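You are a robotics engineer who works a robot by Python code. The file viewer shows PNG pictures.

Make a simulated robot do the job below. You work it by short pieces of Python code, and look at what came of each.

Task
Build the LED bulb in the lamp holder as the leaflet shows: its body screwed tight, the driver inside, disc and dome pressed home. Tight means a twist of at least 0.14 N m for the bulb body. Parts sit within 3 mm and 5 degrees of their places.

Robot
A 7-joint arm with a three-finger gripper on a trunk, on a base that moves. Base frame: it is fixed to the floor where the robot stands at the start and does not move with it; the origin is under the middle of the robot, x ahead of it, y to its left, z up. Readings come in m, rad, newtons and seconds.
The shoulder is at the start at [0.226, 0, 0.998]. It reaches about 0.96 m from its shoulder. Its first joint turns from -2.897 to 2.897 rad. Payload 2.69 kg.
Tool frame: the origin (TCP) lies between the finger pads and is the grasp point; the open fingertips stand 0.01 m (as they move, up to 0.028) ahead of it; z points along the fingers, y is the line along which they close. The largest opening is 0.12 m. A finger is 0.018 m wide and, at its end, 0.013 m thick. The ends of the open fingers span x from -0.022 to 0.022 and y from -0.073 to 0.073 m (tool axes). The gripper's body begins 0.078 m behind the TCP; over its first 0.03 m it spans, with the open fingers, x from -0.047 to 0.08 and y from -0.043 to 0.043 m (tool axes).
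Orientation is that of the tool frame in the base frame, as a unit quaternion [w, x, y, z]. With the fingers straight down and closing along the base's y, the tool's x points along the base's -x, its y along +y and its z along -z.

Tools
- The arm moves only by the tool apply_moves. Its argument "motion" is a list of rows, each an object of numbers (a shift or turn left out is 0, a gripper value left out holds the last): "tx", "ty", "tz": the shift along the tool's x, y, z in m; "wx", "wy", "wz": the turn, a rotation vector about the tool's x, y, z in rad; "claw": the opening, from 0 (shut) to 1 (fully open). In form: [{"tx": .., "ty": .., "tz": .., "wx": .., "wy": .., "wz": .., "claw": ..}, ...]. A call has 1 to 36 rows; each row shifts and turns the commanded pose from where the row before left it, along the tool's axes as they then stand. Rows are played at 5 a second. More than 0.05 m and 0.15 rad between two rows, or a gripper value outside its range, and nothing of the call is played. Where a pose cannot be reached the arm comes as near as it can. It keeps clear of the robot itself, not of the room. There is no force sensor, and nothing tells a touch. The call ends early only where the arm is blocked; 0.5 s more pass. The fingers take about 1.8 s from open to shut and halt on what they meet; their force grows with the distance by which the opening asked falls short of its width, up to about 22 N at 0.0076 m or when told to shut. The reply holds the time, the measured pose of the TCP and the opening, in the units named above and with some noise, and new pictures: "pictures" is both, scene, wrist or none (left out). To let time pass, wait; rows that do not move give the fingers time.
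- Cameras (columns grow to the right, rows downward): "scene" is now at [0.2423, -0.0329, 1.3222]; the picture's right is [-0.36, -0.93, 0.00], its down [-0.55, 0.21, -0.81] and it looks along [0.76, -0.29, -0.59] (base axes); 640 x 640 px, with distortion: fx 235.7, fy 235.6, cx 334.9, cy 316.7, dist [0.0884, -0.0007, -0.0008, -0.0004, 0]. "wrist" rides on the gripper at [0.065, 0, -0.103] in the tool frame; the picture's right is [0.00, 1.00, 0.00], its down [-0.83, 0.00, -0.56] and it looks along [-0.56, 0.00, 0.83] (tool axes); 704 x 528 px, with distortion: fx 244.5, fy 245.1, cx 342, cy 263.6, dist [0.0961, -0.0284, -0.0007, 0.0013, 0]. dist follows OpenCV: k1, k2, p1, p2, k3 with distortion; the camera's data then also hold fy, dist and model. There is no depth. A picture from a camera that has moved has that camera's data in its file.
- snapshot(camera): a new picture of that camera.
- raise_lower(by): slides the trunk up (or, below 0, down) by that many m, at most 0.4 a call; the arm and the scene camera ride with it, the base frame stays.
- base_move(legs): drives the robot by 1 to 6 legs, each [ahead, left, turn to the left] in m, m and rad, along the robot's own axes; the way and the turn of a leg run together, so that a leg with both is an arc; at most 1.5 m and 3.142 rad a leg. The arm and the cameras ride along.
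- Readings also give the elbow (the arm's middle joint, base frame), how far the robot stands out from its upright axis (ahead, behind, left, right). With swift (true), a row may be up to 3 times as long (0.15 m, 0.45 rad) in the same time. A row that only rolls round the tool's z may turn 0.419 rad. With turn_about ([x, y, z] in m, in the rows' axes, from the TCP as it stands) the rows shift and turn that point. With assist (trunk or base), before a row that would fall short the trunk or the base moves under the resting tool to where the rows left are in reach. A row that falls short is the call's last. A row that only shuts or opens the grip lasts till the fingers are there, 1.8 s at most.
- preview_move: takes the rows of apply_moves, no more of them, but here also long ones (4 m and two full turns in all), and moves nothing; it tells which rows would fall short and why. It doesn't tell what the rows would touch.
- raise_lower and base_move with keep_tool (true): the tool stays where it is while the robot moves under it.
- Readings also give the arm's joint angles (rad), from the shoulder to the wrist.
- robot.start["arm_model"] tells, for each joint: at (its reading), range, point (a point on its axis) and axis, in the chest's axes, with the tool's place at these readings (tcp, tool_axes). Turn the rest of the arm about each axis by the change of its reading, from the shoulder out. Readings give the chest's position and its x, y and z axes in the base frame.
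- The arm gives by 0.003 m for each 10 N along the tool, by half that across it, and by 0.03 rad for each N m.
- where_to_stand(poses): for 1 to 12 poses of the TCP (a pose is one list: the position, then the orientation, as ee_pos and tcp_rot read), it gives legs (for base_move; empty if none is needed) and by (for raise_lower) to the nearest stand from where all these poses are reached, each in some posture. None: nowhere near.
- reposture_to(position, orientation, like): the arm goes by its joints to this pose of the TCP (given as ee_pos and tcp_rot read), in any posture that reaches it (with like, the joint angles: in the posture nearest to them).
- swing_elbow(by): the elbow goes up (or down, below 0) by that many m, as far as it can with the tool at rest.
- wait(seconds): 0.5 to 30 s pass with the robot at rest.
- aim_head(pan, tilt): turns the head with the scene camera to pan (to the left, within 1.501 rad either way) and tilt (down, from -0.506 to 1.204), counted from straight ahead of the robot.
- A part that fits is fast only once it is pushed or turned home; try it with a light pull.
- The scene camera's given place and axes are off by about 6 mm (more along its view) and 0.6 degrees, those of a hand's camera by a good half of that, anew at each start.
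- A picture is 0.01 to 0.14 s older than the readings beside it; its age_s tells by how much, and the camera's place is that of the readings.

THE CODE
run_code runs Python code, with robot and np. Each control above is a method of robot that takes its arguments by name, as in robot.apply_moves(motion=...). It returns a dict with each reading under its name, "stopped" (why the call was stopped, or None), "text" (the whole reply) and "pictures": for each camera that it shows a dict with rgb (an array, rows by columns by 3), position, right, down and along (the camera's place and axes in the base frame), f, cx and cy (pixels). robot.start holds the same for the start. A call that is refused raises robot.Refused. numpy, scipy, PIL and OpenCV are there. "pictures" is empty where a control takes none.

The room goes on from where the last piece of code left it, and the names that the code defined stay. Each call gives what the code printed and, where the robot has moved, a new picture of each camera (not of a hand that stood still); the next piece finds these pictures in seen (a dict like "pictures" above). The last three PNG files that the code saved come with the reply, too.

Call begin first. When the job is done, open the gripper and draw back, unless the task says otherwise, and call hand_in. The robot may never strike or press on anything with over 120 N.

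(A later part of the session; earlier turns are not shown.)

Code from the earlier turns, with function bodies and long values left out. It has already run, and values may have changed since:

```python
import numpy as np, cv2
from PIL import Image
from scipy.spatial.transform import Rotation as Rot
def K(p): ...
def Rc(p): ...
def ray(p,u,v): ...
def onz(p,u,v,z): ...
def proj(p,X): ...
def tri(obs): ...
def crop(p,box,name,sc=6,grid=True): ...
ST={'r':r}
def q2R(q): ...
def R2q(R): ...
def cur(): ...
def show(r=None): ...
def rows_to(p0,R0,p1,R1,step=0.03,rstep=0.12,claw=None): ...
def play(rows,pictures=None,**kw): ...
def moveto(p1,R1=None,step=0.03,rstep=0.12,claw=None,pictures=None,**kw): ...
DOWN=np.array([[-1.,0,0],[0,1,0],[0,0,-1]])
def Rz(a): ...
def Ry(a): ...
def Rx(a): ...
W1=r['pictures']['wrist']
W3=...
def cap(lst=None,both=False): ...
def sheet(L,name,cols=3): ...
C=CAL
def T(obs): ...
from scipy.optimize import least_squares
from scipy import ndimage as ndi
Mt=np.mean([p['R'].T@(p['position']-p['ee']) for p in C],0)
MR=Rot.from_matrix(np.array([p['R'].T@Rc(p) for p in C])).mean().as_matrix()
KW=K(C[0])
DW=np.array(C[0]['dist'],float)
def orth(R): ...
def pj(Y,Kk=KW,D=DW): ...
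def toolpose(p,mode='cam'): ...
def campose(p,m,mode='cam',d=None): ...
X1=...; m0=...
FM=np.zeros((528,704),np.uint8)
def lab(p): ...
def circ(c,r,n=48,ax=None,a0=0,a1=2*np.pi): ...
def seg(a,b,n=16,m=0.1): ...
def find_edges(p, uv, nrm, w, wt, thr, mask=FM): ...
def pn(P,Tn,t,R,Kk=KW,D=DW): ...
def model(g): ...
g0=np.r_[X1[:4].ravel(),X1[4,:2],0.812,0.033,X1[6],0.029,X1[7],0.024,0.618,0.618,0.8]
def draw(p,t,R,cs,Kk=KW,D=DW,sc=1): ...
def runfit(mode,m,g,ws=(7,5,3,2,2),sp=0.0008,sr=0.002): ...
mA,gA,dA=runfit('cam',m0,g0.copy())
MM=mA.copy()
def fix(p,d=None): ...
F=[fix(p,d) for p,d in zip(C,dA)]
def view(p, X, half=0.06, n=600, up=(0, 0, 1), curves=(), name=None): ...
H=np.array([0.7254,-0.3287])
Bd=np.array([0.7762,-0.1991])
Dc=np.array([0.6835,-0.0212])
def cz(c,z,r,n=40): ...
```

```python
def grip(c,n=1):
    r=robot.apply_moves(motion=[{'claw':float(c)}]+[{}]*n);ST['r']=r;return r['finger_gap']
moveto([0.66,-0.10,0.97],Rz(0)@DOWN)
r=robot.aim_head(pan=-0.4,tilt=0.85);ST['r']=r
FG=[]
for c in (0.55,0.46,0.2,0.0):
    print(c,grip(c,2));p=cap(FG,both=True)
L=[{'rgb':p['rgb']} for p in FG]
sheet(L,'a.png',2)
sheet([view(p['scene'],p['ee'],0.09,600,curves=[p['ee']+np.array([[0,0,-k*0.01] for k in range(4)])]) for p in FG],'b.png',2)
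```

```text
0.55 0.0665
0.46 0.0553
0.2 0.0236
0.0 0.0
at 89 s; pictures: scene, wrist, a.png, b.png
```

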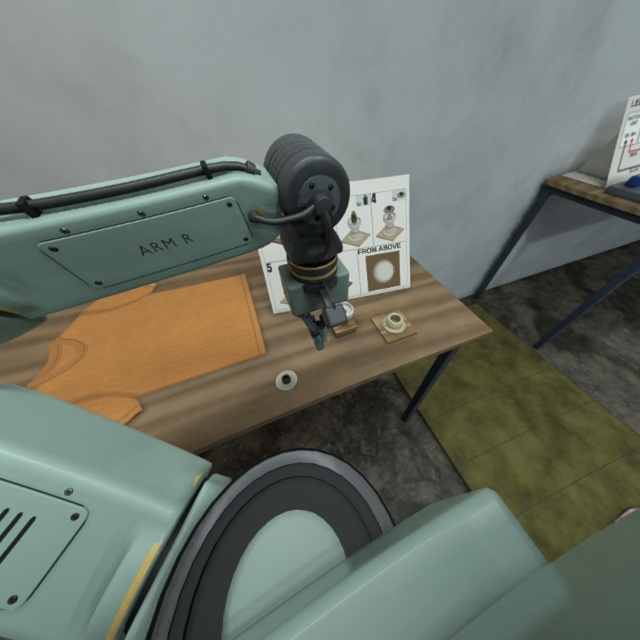

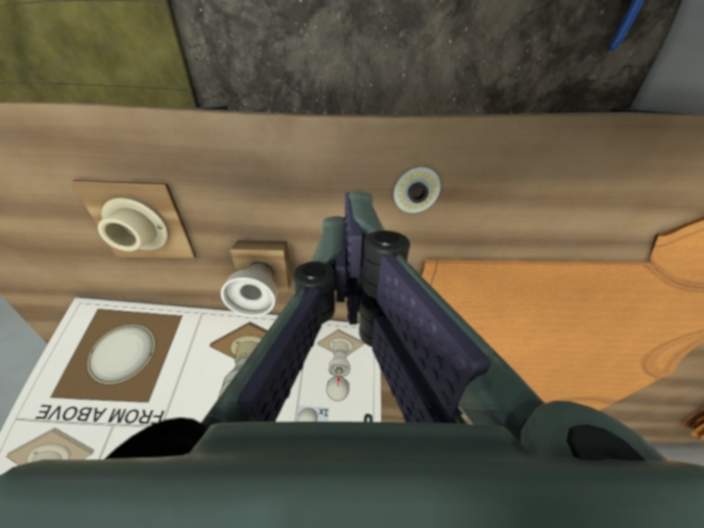

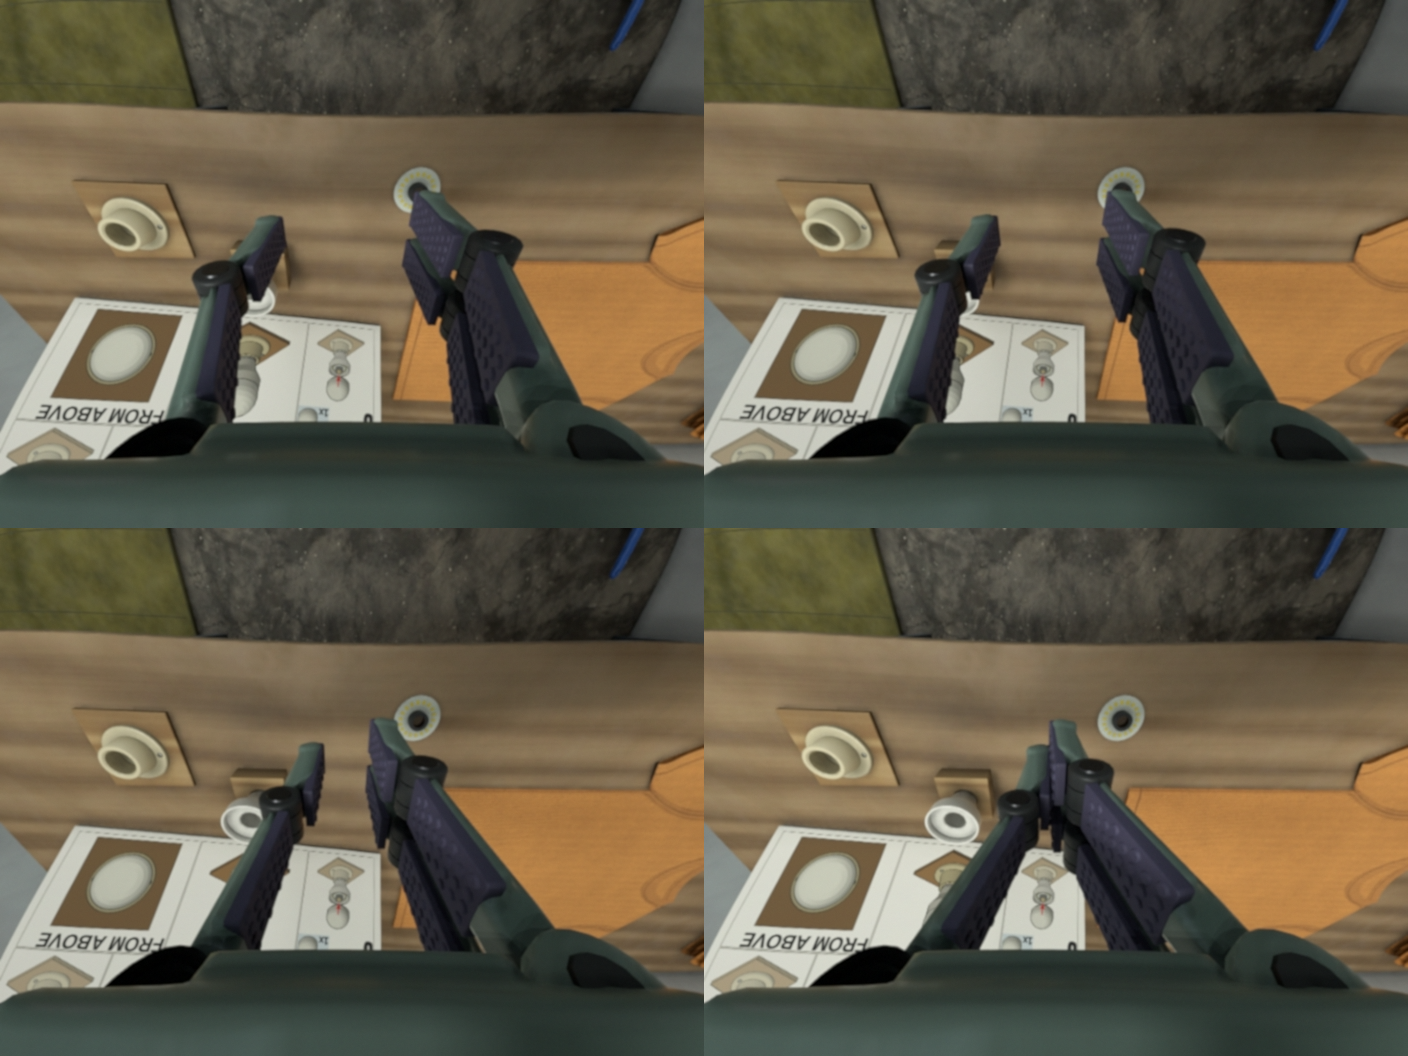

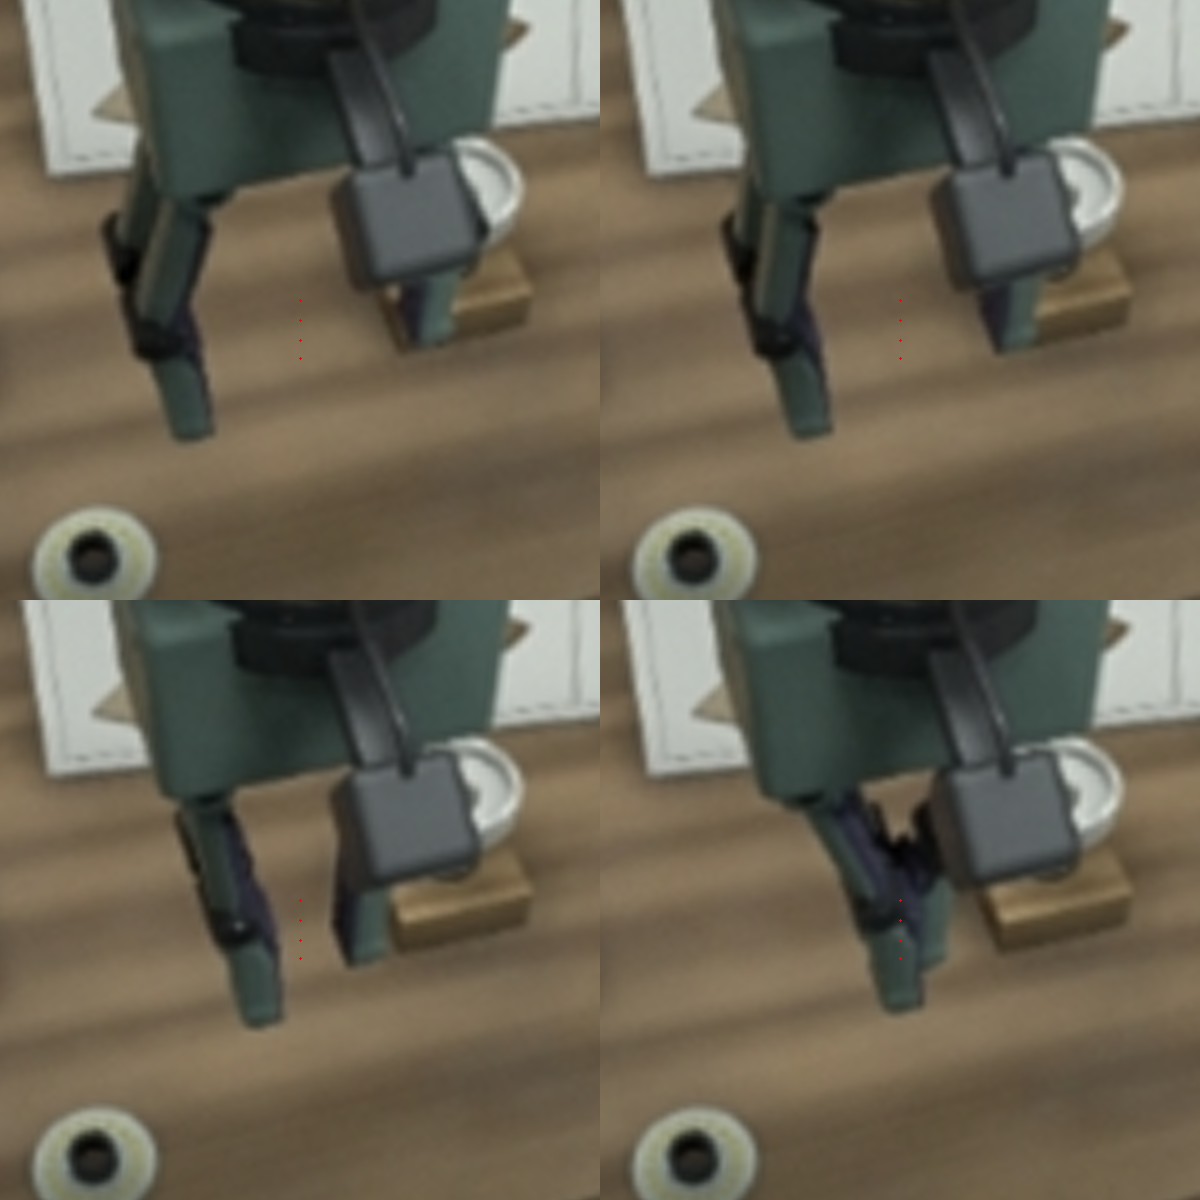

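```python
def toolcam(p):
    q=dict(p);q['position']=Mt+MM[:3];R=MR@Rot.from_rotvec(MM[3:]).as_matrix();q['right'],q['down'],q['along']=R.T;return q
TC=toolcam(C[0]);print(TC['position'])
def onx(p,u,v,x):
    o,d=ray(p,u,v);return o+d*(x-o[0])/d[0]
ims=[]
for p in [C[0]]+FG:
    ims.append({'rgb':cv2.resize(p['rgb'][170:330,200:520],None,fx=3,fy=3,interpolation=cv2.INTER_CUBIC)})
sheet(ims,'a.png',2)
for nm,a,b in [('open',(488,203),(218,229)),('66',(414,192),(282,216)),('55',(403,192),(293,215)),('24',(371,191),(323,215)),('0',(347,193),(345,218))]:
    print(nm,onx(TC,*a,0.022).round(4),onx(TC,*b,0.009).round(4))
```

```text
[ 0.06066767 -0.00214336 -0.09643979]
open [0.022  0.0612 0.0091] [ 0.009  -0.06    0.0101]
66 [0.022  0.0338 0.0258] [ 0.009  -0.0337  0.0266]
55 [0.022  0.0284 0.026 ] [ 0.009  -0.0282  0.0281]
24 [0.022  0.0128 0.0279] [ 0.009  -0.0121  0.0284]
0 [0.022  0.0006 0.0248] [ 0.009  -0.0003  0.0245]
at 89 s; pictures: a.png
```

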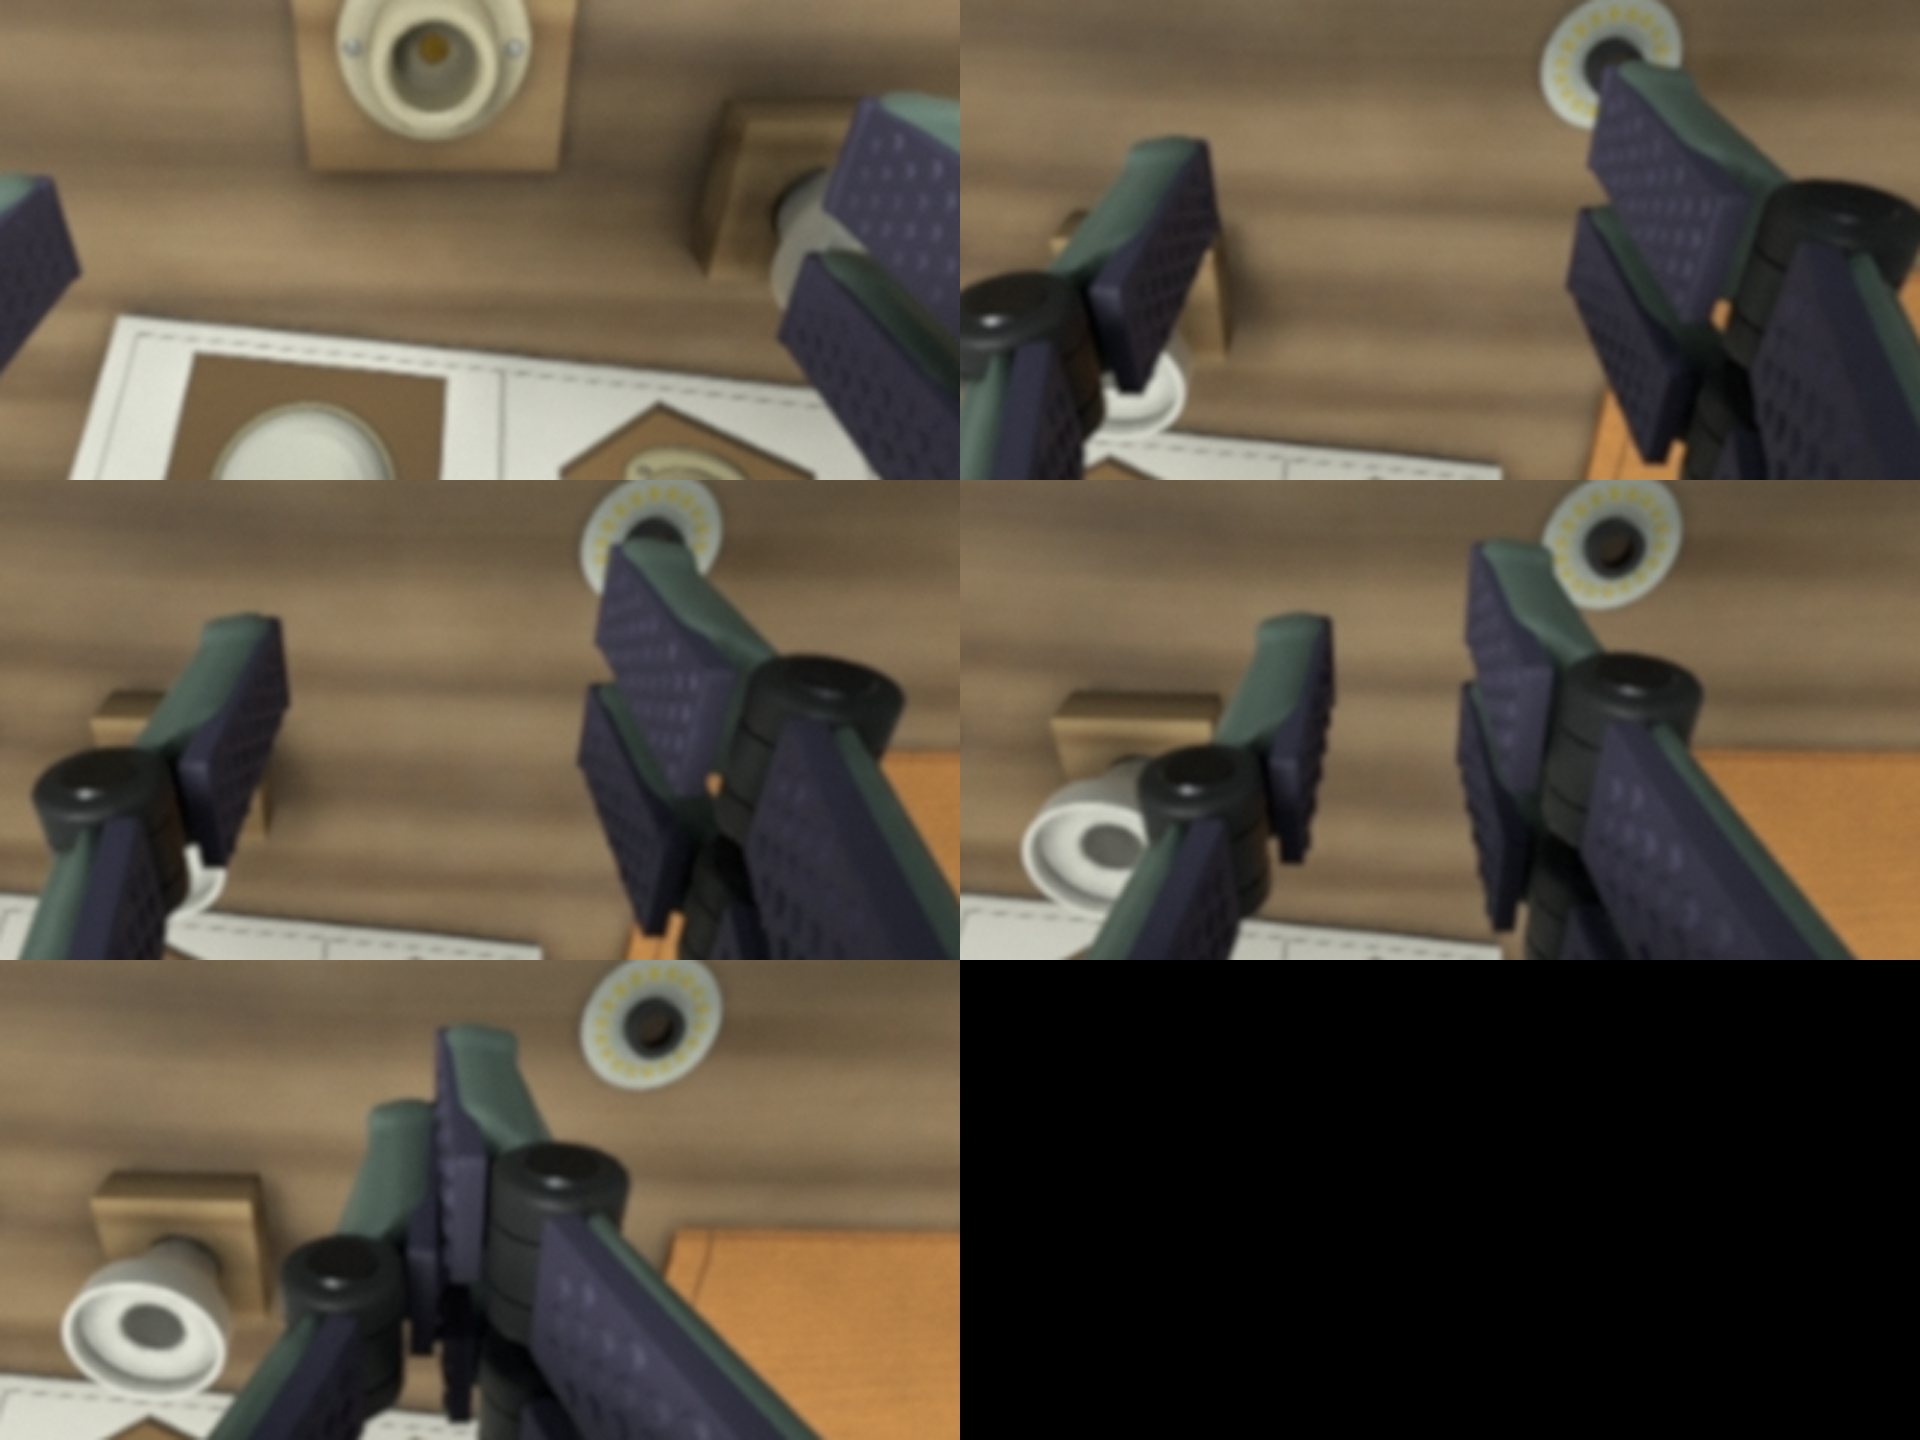

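```python
G=gA.copy()
def fmask(gap):
    m=np.zeros((528,704),np.uint8);m[415:]=1
    tipz=np.interp(gap,[0,0.024,0.055,0.066,0.09,0.12],[0.0247,0.028,0.027,0.026,0.021,0.0095])
    for sgn,xs in((1,(-0.024,0.024)),(-1,(-0.011,0.011))):
        h=gap/2
        dist=[[x,sgn*y,z] for x in xs for y,z in((h-0.001,tipz+0.002),(h+0.014,tipz+0.002),(h+0.027,tipz-0.04),(h+0.027,tipz-0.055),(h-0.001,tipz-0.04))]
        prox=[[x,sgn*y,z] for x in xs for y,z in((h+0.025,tipz-0.04),(h-0.001,tipz-0.04),(0.012,-0.075),(0.045,-0.075))]
        for P in(dist,prox):
            Y=(np.array(P)-TC['position'])@Rc(TC);Y[:,:2]/=Y[:,2:];Y[:,2]=1;Y[:,:2]=np.clip(Y[:,:2],-1.5,1.5)
            cv2.fillConvexPoly(m,cv2.convexHull(pj(Y).astype(np.int32)),1)
    return cv2.dilate(m,np.ones((7,7),np.uint8))
def localize(p,use=(0,1,2,3,4,7),extra=(),mask=None,verbose=True):
    cs=[model(G)[j] for j in use]+list(extra);d=np.zeros(6)
    mk=fmask(p['gap']) if mask is None else mask
    for w in(4,2.5,2):
        t,R=campose(p,MM,'cam',d);P=[];E=[];N=[]
        for c in cs:
            uv,n,good=pn(c[0],c[1],t,R);e,ok=find_edges(p,uv,n,w,c[2],2.0,mk);ok&=good
            P.append(c[0][ok]);E.append(e[ok]);N.append(n[ok])
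        cnt=[len(a) for a in P];P=np.vstack(P);E=np.vstack(E);N=np.vstack(N)
        def f(d):
            t,R=campose(p,MM,'cam',d);rr=((pj((P-t)@R)-E)*N).sum(1)/0.4
            return np.r_[np.sign(rr)*np.sqrt(np.log1p(rr**2))*0.7,d[:3]/0.0008,d[3:]/0.0015]
        so=least_squares(f,d,x_scale=0.001);d=so.x
    q=fix(p,d);q['tp']=q['tp']+d[:3];q['tR']=Rot.from_rotvec(d[3:]).as_matrix()@q['tR']
    if verbose: print(' loc d',(d*1000).round(1),'n',cnt,'rms',np.sqrt(np.mean(so.fun[:-6]**2)).round(2),'tp',q['tp'].round(4),'z',q['tR'][:,2].round(4))
    return q
def nudge(q,P,R,step=0.01,**kw):
    return play(rows_to(q['tp'],q['tR'],np.array(P,float),R,step,0.1),**kw)
def fitcirc(views,c0,r0,wt,ws=(5,3,2),fixz=False,fixr=False,far=False,n=64,thr=2.0,sel=None):
    x=np.r_[c0,r0];x0=x.copy()
    for w in ws:
        O=[]
        for q in views:
            P,Tn=circ(x[:3],x[3],n);uv,nn,good=pn(P,Tn,q['position'],Rc(q),K(q),np.array(q['dist'],float))
            e,ok=find_edges(q,uv,nn,w,wt,thr,fmask(q['gap']) if 'gap' in q else None);ok&=good
            if far:
                v=x[:2]-q['position'][:2];v/=np.linalg.norm(v);cc=(P[:,:2]-x[:2])@v/x[3]
                ok&=(cc>-0.2) if far>0 else (cc<0.2)
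            O.append((e[ok],nn[ok],ok))
        def f(x):
            P,_=circ(x[:3],x[3],n);o=[((pj((P[ok]-q['position'])@Rc(q),K(q),np.array(q['dist'],float))-e)*nn).sum(1)/0.4 for q,(e,nn,ok) in zip(views,O)]
            rr=np.concatenate(o);return np.r_[np.sign(rr)*np.sqrt(np.log1p(rr**2)),(x[2]-x0[2])/(1e-6 if fixz else 0.01),(x[3]-x0[3])/(1e-6 if fixr else 0.01)]
        so=least_squares(f,x,x_scale=0.001);x=so.x
    print(' circ',x.round(4),'n',len(so.fun)-2,'rms',np.sqrt(np.mean(so.fun**2)).round(2));return x
hin=fitcirc([F[i] for i in (0,1,2,3,4,6,7,8,9,10,11,12,13)],[*H,0.8325],0.0135,(1,0,0))
grip(0.7)
RB=Rz(0.9)@DOWN
moveto([*Bd,0.96],RB);moveto([*Bd,0.92],RB);q=localize(cap());show()
b=fitcirc([q],[*Bd,0.8715],0.0274,(0,.7,1.5),fixz=True,far=True)
im=q['rgb'].copy();im[fmask(q['gap'])>0,0]=200;Image.fromarray(im).save('a.png')
```

```text
circ [ 0.7253 -0.3286  0.8318  0.0135] n 824 rms 0.68
 loc d [ 0.8 -0.  -0.1 -0.3 -0.5  0.1] n [0, 0, 0, 11, 0, 11] rms 0.26 tp [ 0.7744 -0.1982  0.9203] z [ 0.0012 -0.0099 -1.    ]
t 93.5 pos [ 0.7741 -0.1999  0.9206] z [ 0.001 -0.011 -1.   ] x [-0.628 -0.778  0.008] gap 0.0846 q [-0.562, 1.883, 1.337, 1.998, -1.951, -1.635, -2.372] stop None
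 circ [ 0.7761 -0.1979  0.8715  0.0275] n 36 rms 0.44
at 94 s; pictures: scene, wrist, a.png
```

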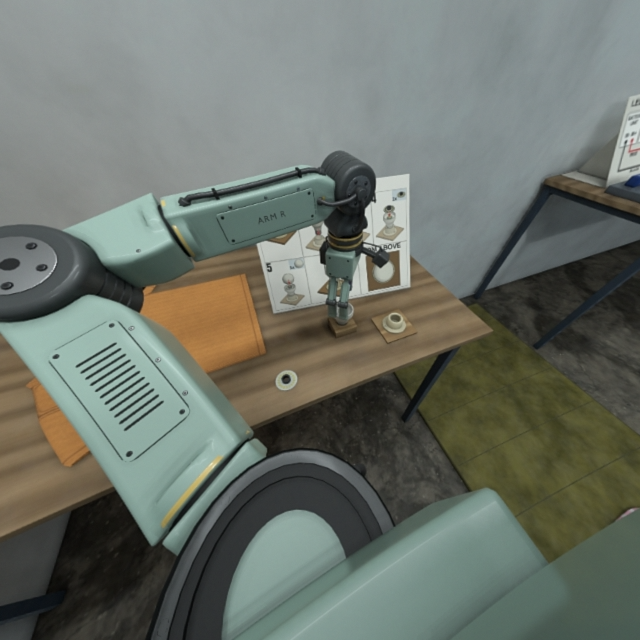

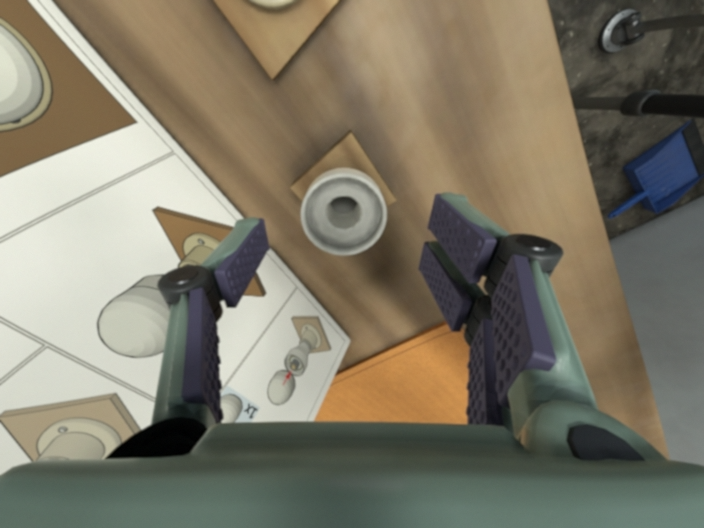

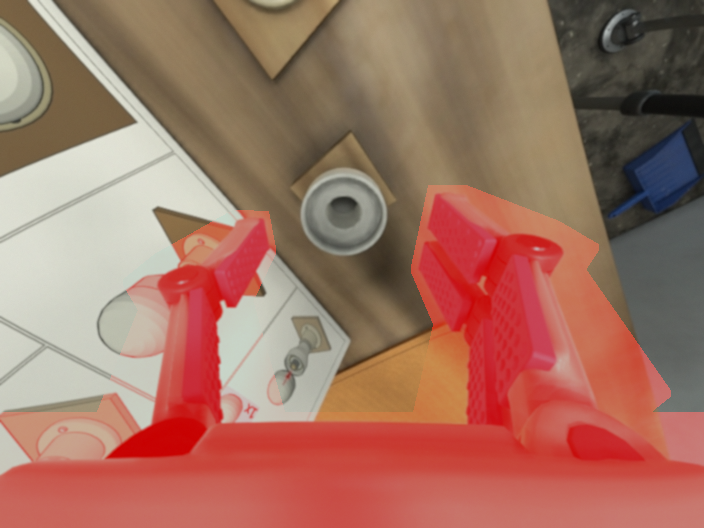

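```python
H=hin[:2].copy();HZ=hin[2]
nudge(q,[b[0],b[1],0.879],RB);q=localize(cap());show()
b=fitcirc([q],[*Bd,0.8715],0.0274,(0,.7,1.5),fixz=True,far=True)
print('body in tool',(q['tR'].T@(b[:3]-q['tp'])).round(4))
```

```text
loc d [ 0.5 -0.1  0.2 -0.1 -0.2  0.3] n [0, 0, 0, 7, 0, 10] rms 0.28 tp [ 0.7758 -0.1991  0.8787] z [ 0.005  -0.0015 -1.    ]
t 95.3 pos [ 0.7749 -0.1997  0.8786] z [ 0.006  0.001 -1.   ] x [-0.62  -0.785 -0.005] gap 0.0846 q [-0.557, 1.833, 1.412, 2.039, -1.873, -1.588, -2.4] stop None
 circ [ 0.7761 -0.1991  0.8715  0.0275] n 36 rms 0.66
body in tool [-0.0001 -0.0002  0.0072]
at 95 s; pictures: scene, wrist
```

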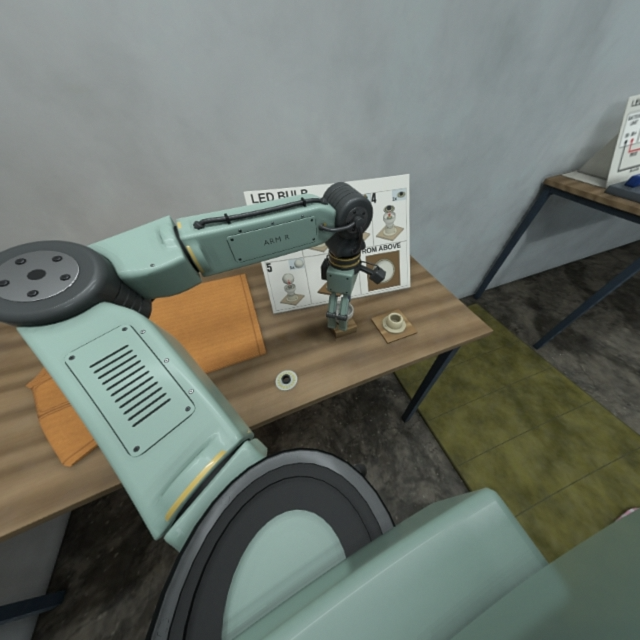

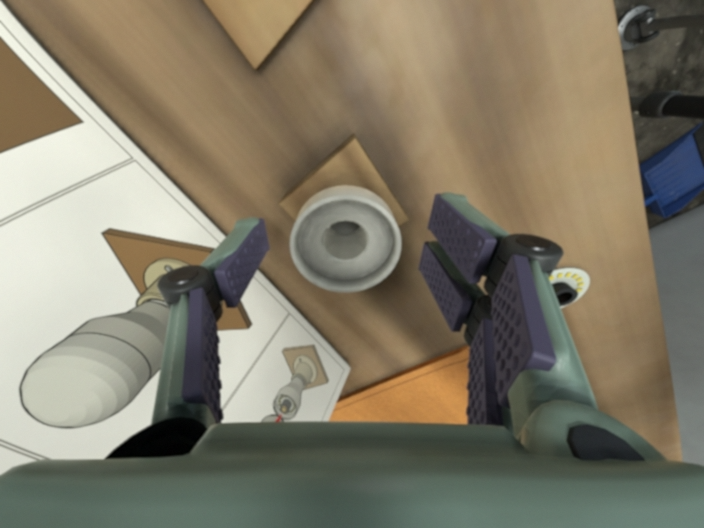

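```python
q_pre=q
print(grip(0.49));print(grip(0.38,2));q_g=localize(cap())
play([{'tz':-0.003}]*3);q1=localize(cap());show()
sheet([{'rgb':cv2.resize(p['rgb'][120:330,230:460],None,fx=3,fy=3,interpolation=cv2.INTER_CUBIC)} for p in (q_pre,q_g,q1)],'a.png',3)
```

```text
0.0582
0.0529
 loc d [ 0.5 -0.1  0.3 -0.3 -0.3  0.1] n [0, 0, 0, 7, 0, 10] rms 0.32 tp [ 0.7758 -0.1991  0.8789] z [ 0.0052 -0.0022 -1.    ]
 loc d [ 1.5 -0.1 -0.2 -0.1 -0.9  0.6] n [0, 0, 0, 9, 0, 11] rms 0.34 tp [ 0.7756 -0.1982  0.8878] z [ 0.0041 -0.0032 -1.    ]
t 99.2 pos [ 0.7769 -0.2013  0.8875] z [ 0.004 -0.    -1.   ] x [-0.62  -0.785 -0.003] gap 0.0529 q [-0.557, 1.843, 1.395, 2.03, -1.888, -1.602, -2.396] stop None
at 99 s; pictures: scene, wrist
```

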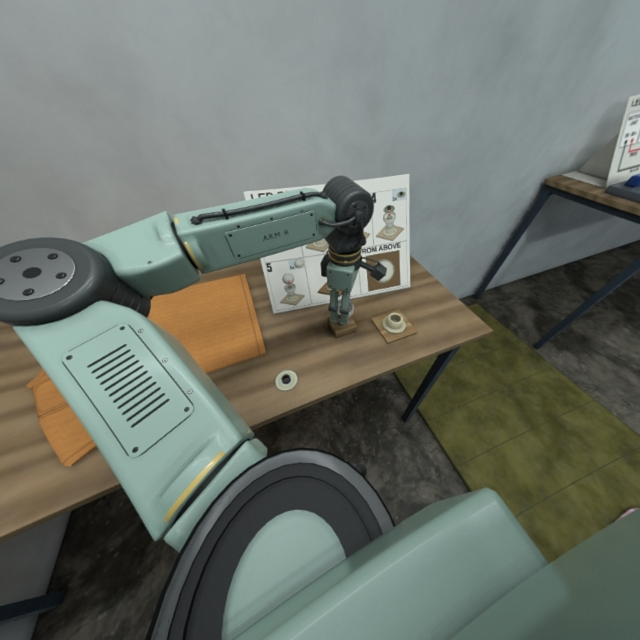

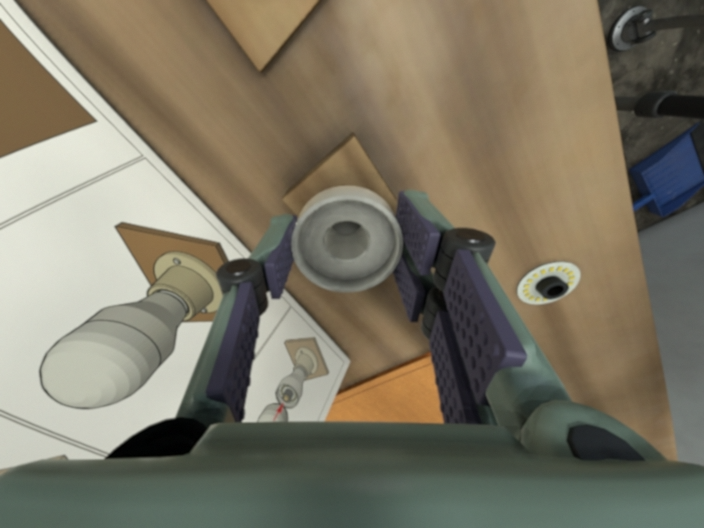

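```python
play([{'tz':-0.006}]*5+[{'tz':-0.015}]*2);show()
RH=Rz(1.0)@DOWN
moveto([*H,0.935],RH,step=0.02);q=localize(cap(both=True));show()
def intool(p): 
    t=toolcam(p);return t
bt=fitcirc([intool(q)],[0,0,0.0072],0.0275,(0,-.7,-1.5),fixr=True,ws=(3,2))
sheet([view(q['scene'],[*H,0.875],0.08,800,curves=[cz(H,HZ,0.0135),[q['tp']-[0,0,k*0.01] for k in range(9)]]),view(q,[*H,0.875],0.06,800,curves=[cz(H,HZ,0.0135)])],'a.png',2)
```

```text
t 101.1 pos [ 0.7761 -0.1995  0.9476] z [ 0.004 -0.003 -1.   ] x [-0.62  -0.785 -0.   ] gap 0.0529 q [-0.553, 1.911, 1.292, 1.955, -1.988, -1.684, -2.368] stop None
 loc d [ 0.9 -0.2 -1.  -0.1 -0.2 -0.3] n [0, 8, 0, 13, 33, 9] rms 0.42 tp [ 0.7253 -0.3281  0.934 ] z [ 0.0019  0.0058 -1.    ]
t 103.3 pos [ 0.7258 -0.3298  0.9334] z [ 0.003  0.004 -1.   ] x [-0.539 -0.842 -0.004] gap 0.0529 q [-0.187, 1.981, 1.422, 1.838, -2.002, -1.6, -2.684] stop None
 circ [-0.0007  0.0003  0.0086  0.0275] n 24 rms 0.52
at 103 s; pictures: scene, wrist, a.png
```

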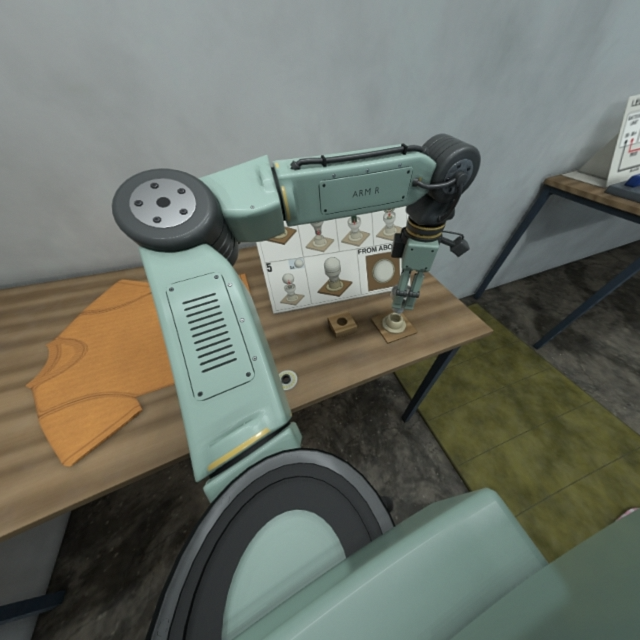

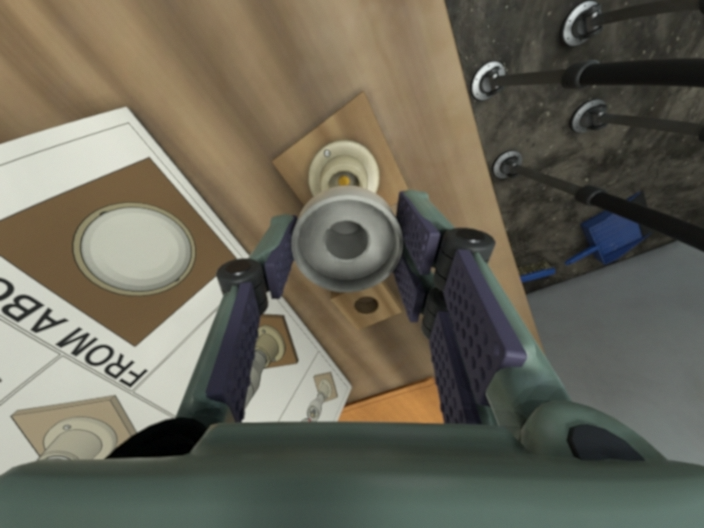

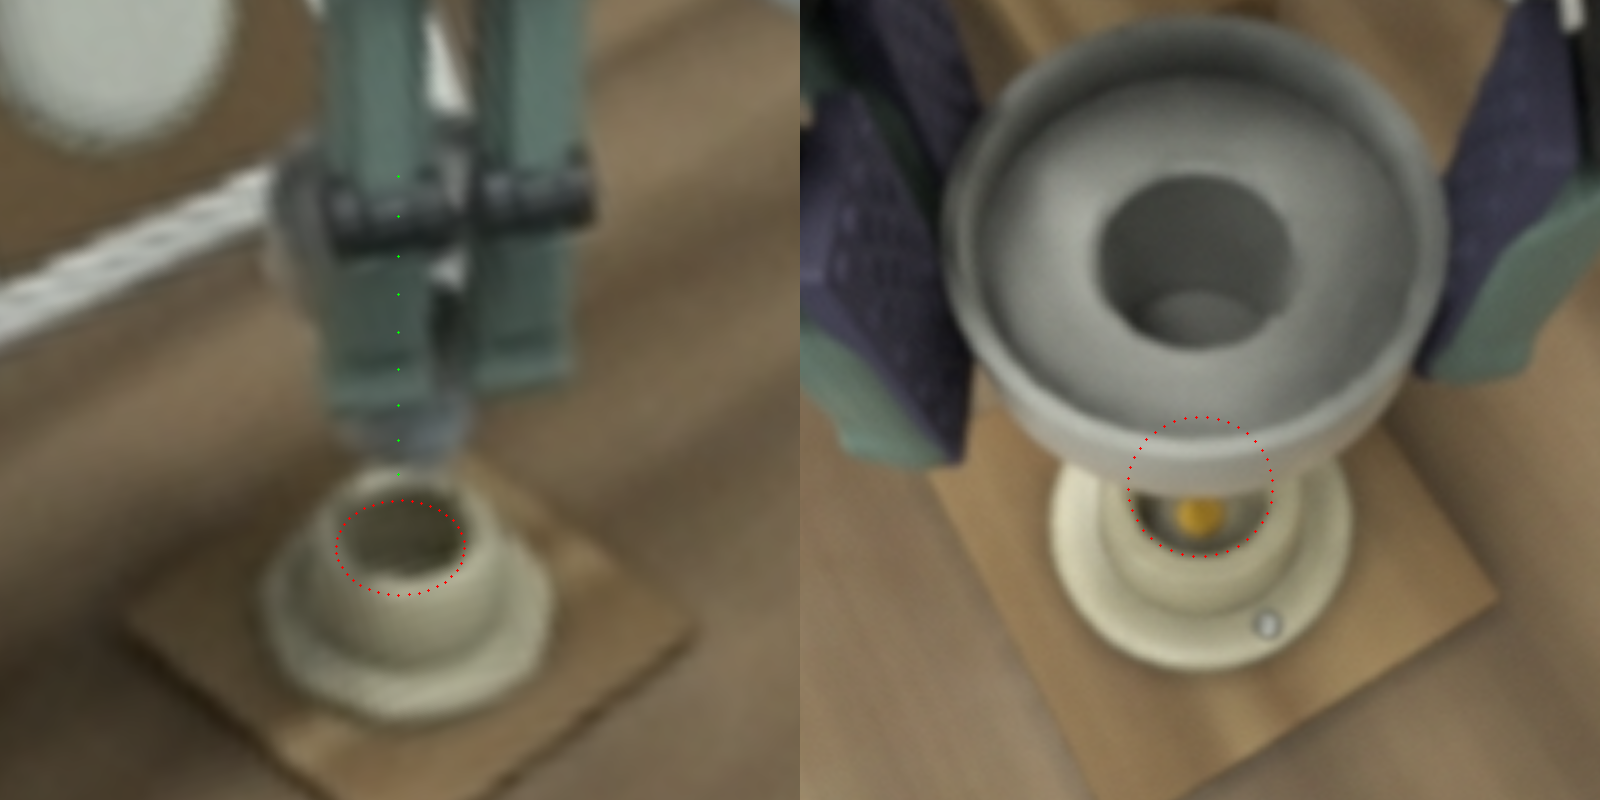

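```python
qa=q
moveto([*H,0.935],Rz(-0.8)@DOWN,rstep=0.14);q=localize(cap(both=True));show()
def crp(p,box=(280,170,420,310),sc=5): return {'rgb':cv2.resize(p['rgb'][box[1]:box[3],box[0]:box[2]],None,fx=sc,fy=sc,interpolation=cv2.INTER_CUBIC)}
cur_=[cz([0,0],0.0072,0.0275),cz([0,0],0.0145,0.0108),cz([0,0],0.0145,0.0245)]
sheet([view(intool(p),[0,0,0.012],0.035,600,up=(0,0,-1),curves=cur_) for p in (q_pre,q_g,q)],'a.png',3)
sheet([view(q['scene'],[*H,0.875],0.08,800,curves=[cz(H,HZ,0.0135),[q['tp']-[0,0,k*0.01] for k in range(9)],cz(q['tp'],q['tp'][2]-0.0075,0.0275)])],'b.png',1)
```

```text
loc d [-1.3  0.9 -0.2  0.5  0.7  0.4] n [0, 0, 0, 0, 31, 14] rms 0.37 tp [ 0.7243 -0.328   0.9356] z [ 5.e-04  4.e-04 -1.e+00]
t 106.6 pos [ 0.7253 -0.3279  0.9353] z [ 0.001  0.002 -1.   ] x [-0.699  0.715  0.001] gap 0.0529 q [-0.157, 1.822, 1.306, 1.841, -1.888, -1.751, -0.944] stop None
at 107 s; pictures: scene, wrist, a.png, b.png
```

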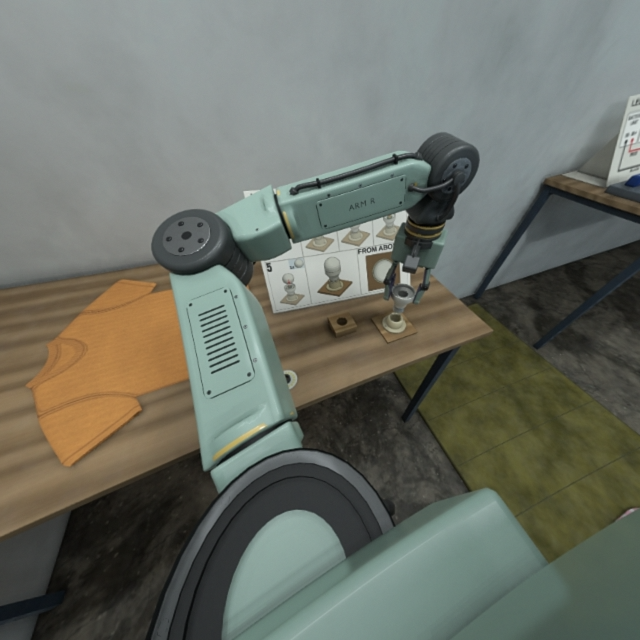

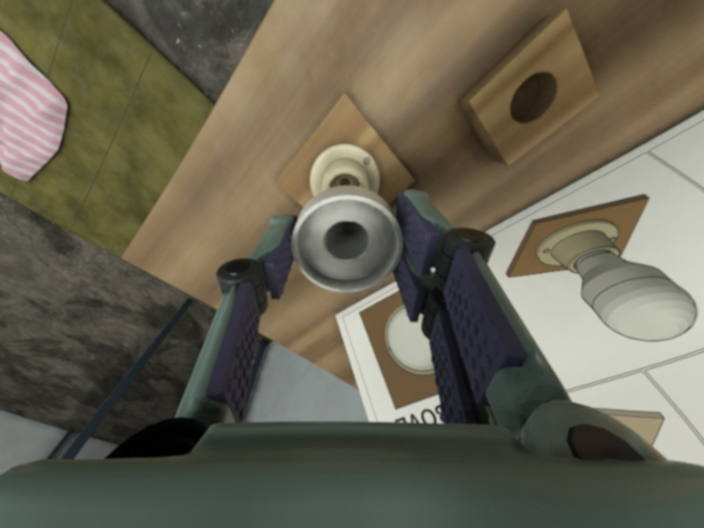

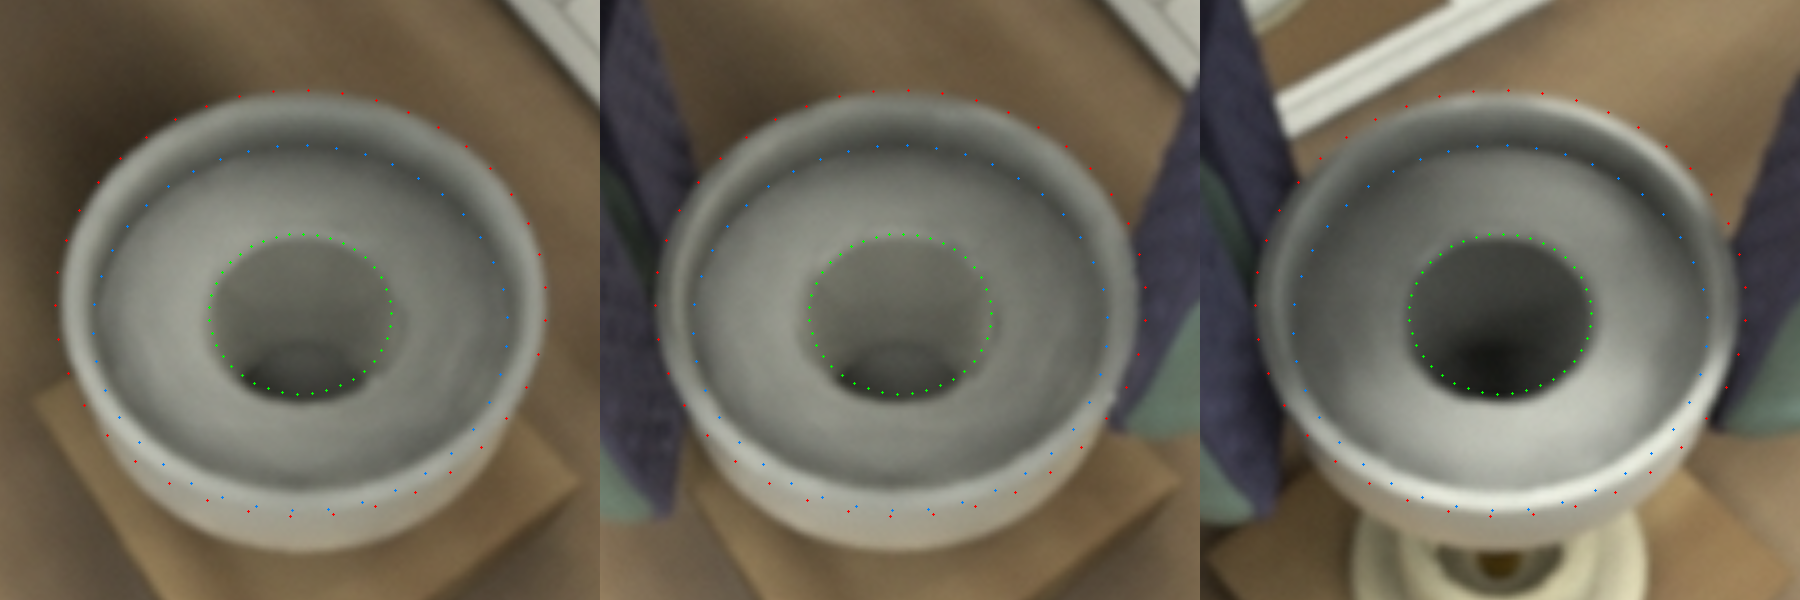

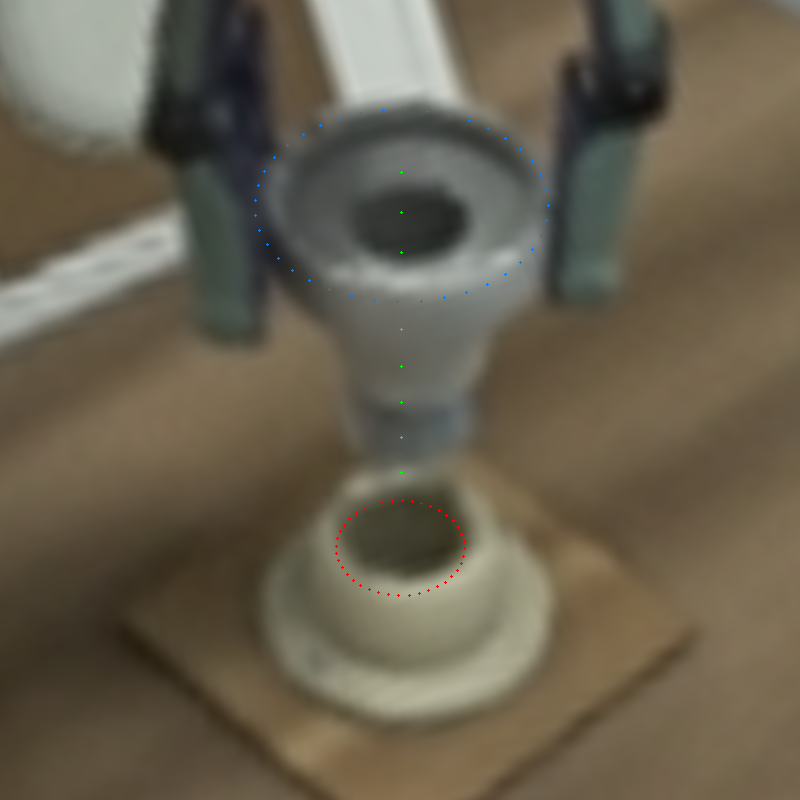

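```python
RH=Rz(1.1)@DOWN
moveto([*H,0.92],RH,rstep=0.14);q=localize(cap());show()
TIP=np.array([0,0.0003,0.070])
def tiperr(q,tip=None):
    t=q['tp']+q['tR']@(TIP if tip is None else tip);print(' tip',t.round(4),'err mm',((t[:2]-H)*1000).round(1),'tilt',q['tR'][:2,2].round(4));return t
tiperr(q)
for k in range(2):
    nudge(q,np.r_[H,0.907]-np.r_[(RH@TIP)[:2],0],RH);q=localize(cap());tiperr(q);show()
```

```text
loc d [-0.   0.1 -0.6  0.1 -0.   0.3] n [0, 2, 0, 15, 33, 7] rms 0.37 tp [ 0.7239 -0.3268  0.92  ] z [-3.7e-03 -5.0e-04 -1.0e+00]
t 110.1 pos [ 0.7253 -0.3289  0.9201] z [-0.005  0.001 -1.   ] x [-0.455 -0.89   0.001] gap 0.0529 q [-0.188, 1.927, 1.415, 1.862, -1.96, -1.607, -2.801] stop None
 tip [ 0.7234 -0.3267  0.85  ] err mm [-1.9  1.9] tilt [-0.0037 -0.0005]
 loc d [-0.1  0.9 -0.3  0.4  0.6  0.2] n [0, 1, 0, 14, 29, 8] rms 0.36 tp [ 0.7258 -0.3288  0.9067] z [-0.003  -0.0017 -1.    ]
 tip [ 0.7253 -0.3288  0.8367] err mm [ 0.  -0.2] tilt [-0.003  -0.0017]
t 111.2 pos [ 0.725  -0.3301  0.9068] z [-0.004 -0.    -1.   ] x [-0.457 -0.89   0.002] gap 0.0529 q [-0.182, 1.909, 1.438, 1.868, -1.937, -1.592, -2.803] stop None
 loc d [ 0.2 -0.2 -0.8 -0.3  0.1 -0.1] n [0, 2, 0, 14, 28, 8] rms 0.34 tp [ 0.7261 -0.3288  0.9079] z [ 2.3e-03  8.0e-04 -1.0e+00]
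 tip [ 0.726  -0.3286  0.8379] err mm [0.7 0. ] tilt [0.0023 0.0008]
t 112.2 pos [ 0.7262 -0.331   0.9081] z [ 0.002  0.001 -1.   ] x [-0.453 -0.892 -0.002] gap 0.0529 q [-0.182, 1.913, 1.438, 1.868, -1.936, -1.593, -2.81] stop None
at 112 s; pictures: scene, wrist
```

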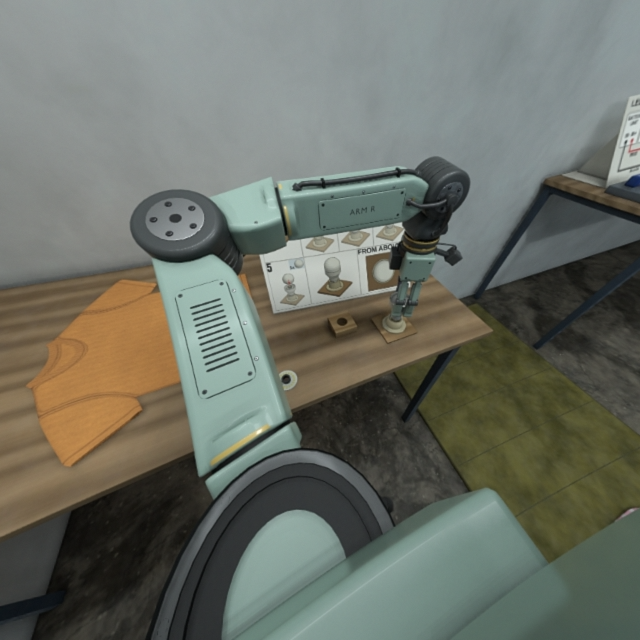

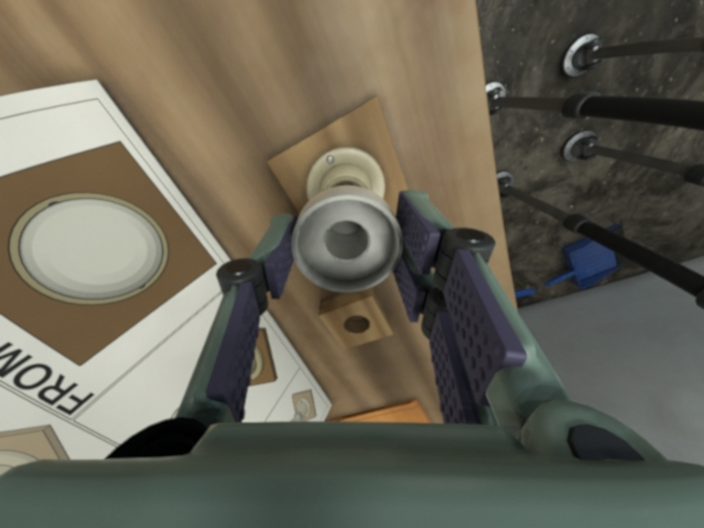

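```python
def shift(p,ref,box):
    a=cv2.cvtColor(ref['rgb'],cv2.COLOR_RGB2GRAY).astype(np.float32);b=cv2.cvtColor(p['rgb'],cv2.COLOR_RGB2GRAY).astype(np.float32)
    x0,y0,x1,y1=box;m=10
    hp=lambda a:cv2.GaussianBlur(a,(0,0),1)-cv2.GaussianBlur(a,(0,0),4)
    a=hp(a);b=hp(b)
    c=cv2.matchTemplate(b[y0-m:y1+m,x0-m:x1+m],a[y0:y1,x0:x1],cv2.TM_CCOEFF_NORMED)
    j,i=np.unravel_index(c.argmax(),c.shape);j=np.clip(j,1,2*m-1);i=np.clip(i,1,2*m-1)
    sx=.5*(c[j,i-1]-c[j,i+1])/(c[j,i-1]-2*c[j,i]+c[j,i+1]);sy=.5*(c[j-1,i]-c[j+1,i])/(c[j-1,i]-2*c[j,i]+c[j+1,i])
    return np.round([i-m+sx,j-m+sy,c.max()],2)
def wmove(dp,n=1,R=None,**kw):
    R=cur()[1] if R is None else R;t=R.T@np.array(dp,float)/n
    return play([dict(tx=float(t[0]),ty=float(t[1]),tz=float(t[2]))]*n,**kw)
ref=q;BOX=(312,200,384,275)
wmove([-0.0004,0,0])
zc=q['tp'][2]
for k in range(8):
    wmove([0,0,-0.002]);zc-=0.002;q=localize(cap(),verbose=False)
    sh=shift(q,ref,BOX);print('cmd',round(zc,4),'vis',q['tp'].round(4),'ee',q['ee'],'sh',sh,'gap',q['gap'],q['tR'][:2,2].round(4))
    if q['tp'][2]-zc>0.0017 or abs(sh[1])>0.8: break
```

```text
cmd 0.9059 vis [ 0.7252 -0.3284  0.9056] ee [ 0.7256 -0.3287  0.9052] sh [-0.    0.01  1.  ] gap 0.0529 [0.0016 0.0002]
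cmd 0.9039 vis [ 0.726  -0.3288  0.9035] ee [ 0.7259 -0.3287  0.9033] sh [0.   0.01 1.  ] gap 0.0529 [0.0022 0.0002]
cmd 0.9019 vis [ 0.726  -0.3289  0.9015] ee [ 0.7263 -0.3294  0.9009] sh [0.   0.01 1.  ] gap 0.0529 [0.0014 0.0012]
cmd 0.8999 vis [ 0.7259 -0.3289  0.8993] ee [ 0.7256 -0.33    0.8997] sh [0.02 0.   1.  ] gap 0.0529 [0.0023 0.0007]
cmd 0.8979 vis [ 0.726  -0.329   0.8979] ee [ 0.7269 -0.3292  0.8988] sh [0.02 0.   1.  ] gap 0.0529 [0.0018 0.0017]
cmd 0.8959 vis [ 0.7257 -0.3288  0.896 ] ee [ 0.7254 -0.3297  0.8961] sh [-0.01 -0.    1.  ] gap 0.0529 [0.0012 0.0018]
cmd 0.8939 vis [ 0.7257 -0.3288  0.8959] ee [ 0.7254 -0.3297  0.8961] sh [-0. -0.  1.] gap 0.0529 [0.0014 0.0018]
at 118 s; pictures: scene, wrist
```

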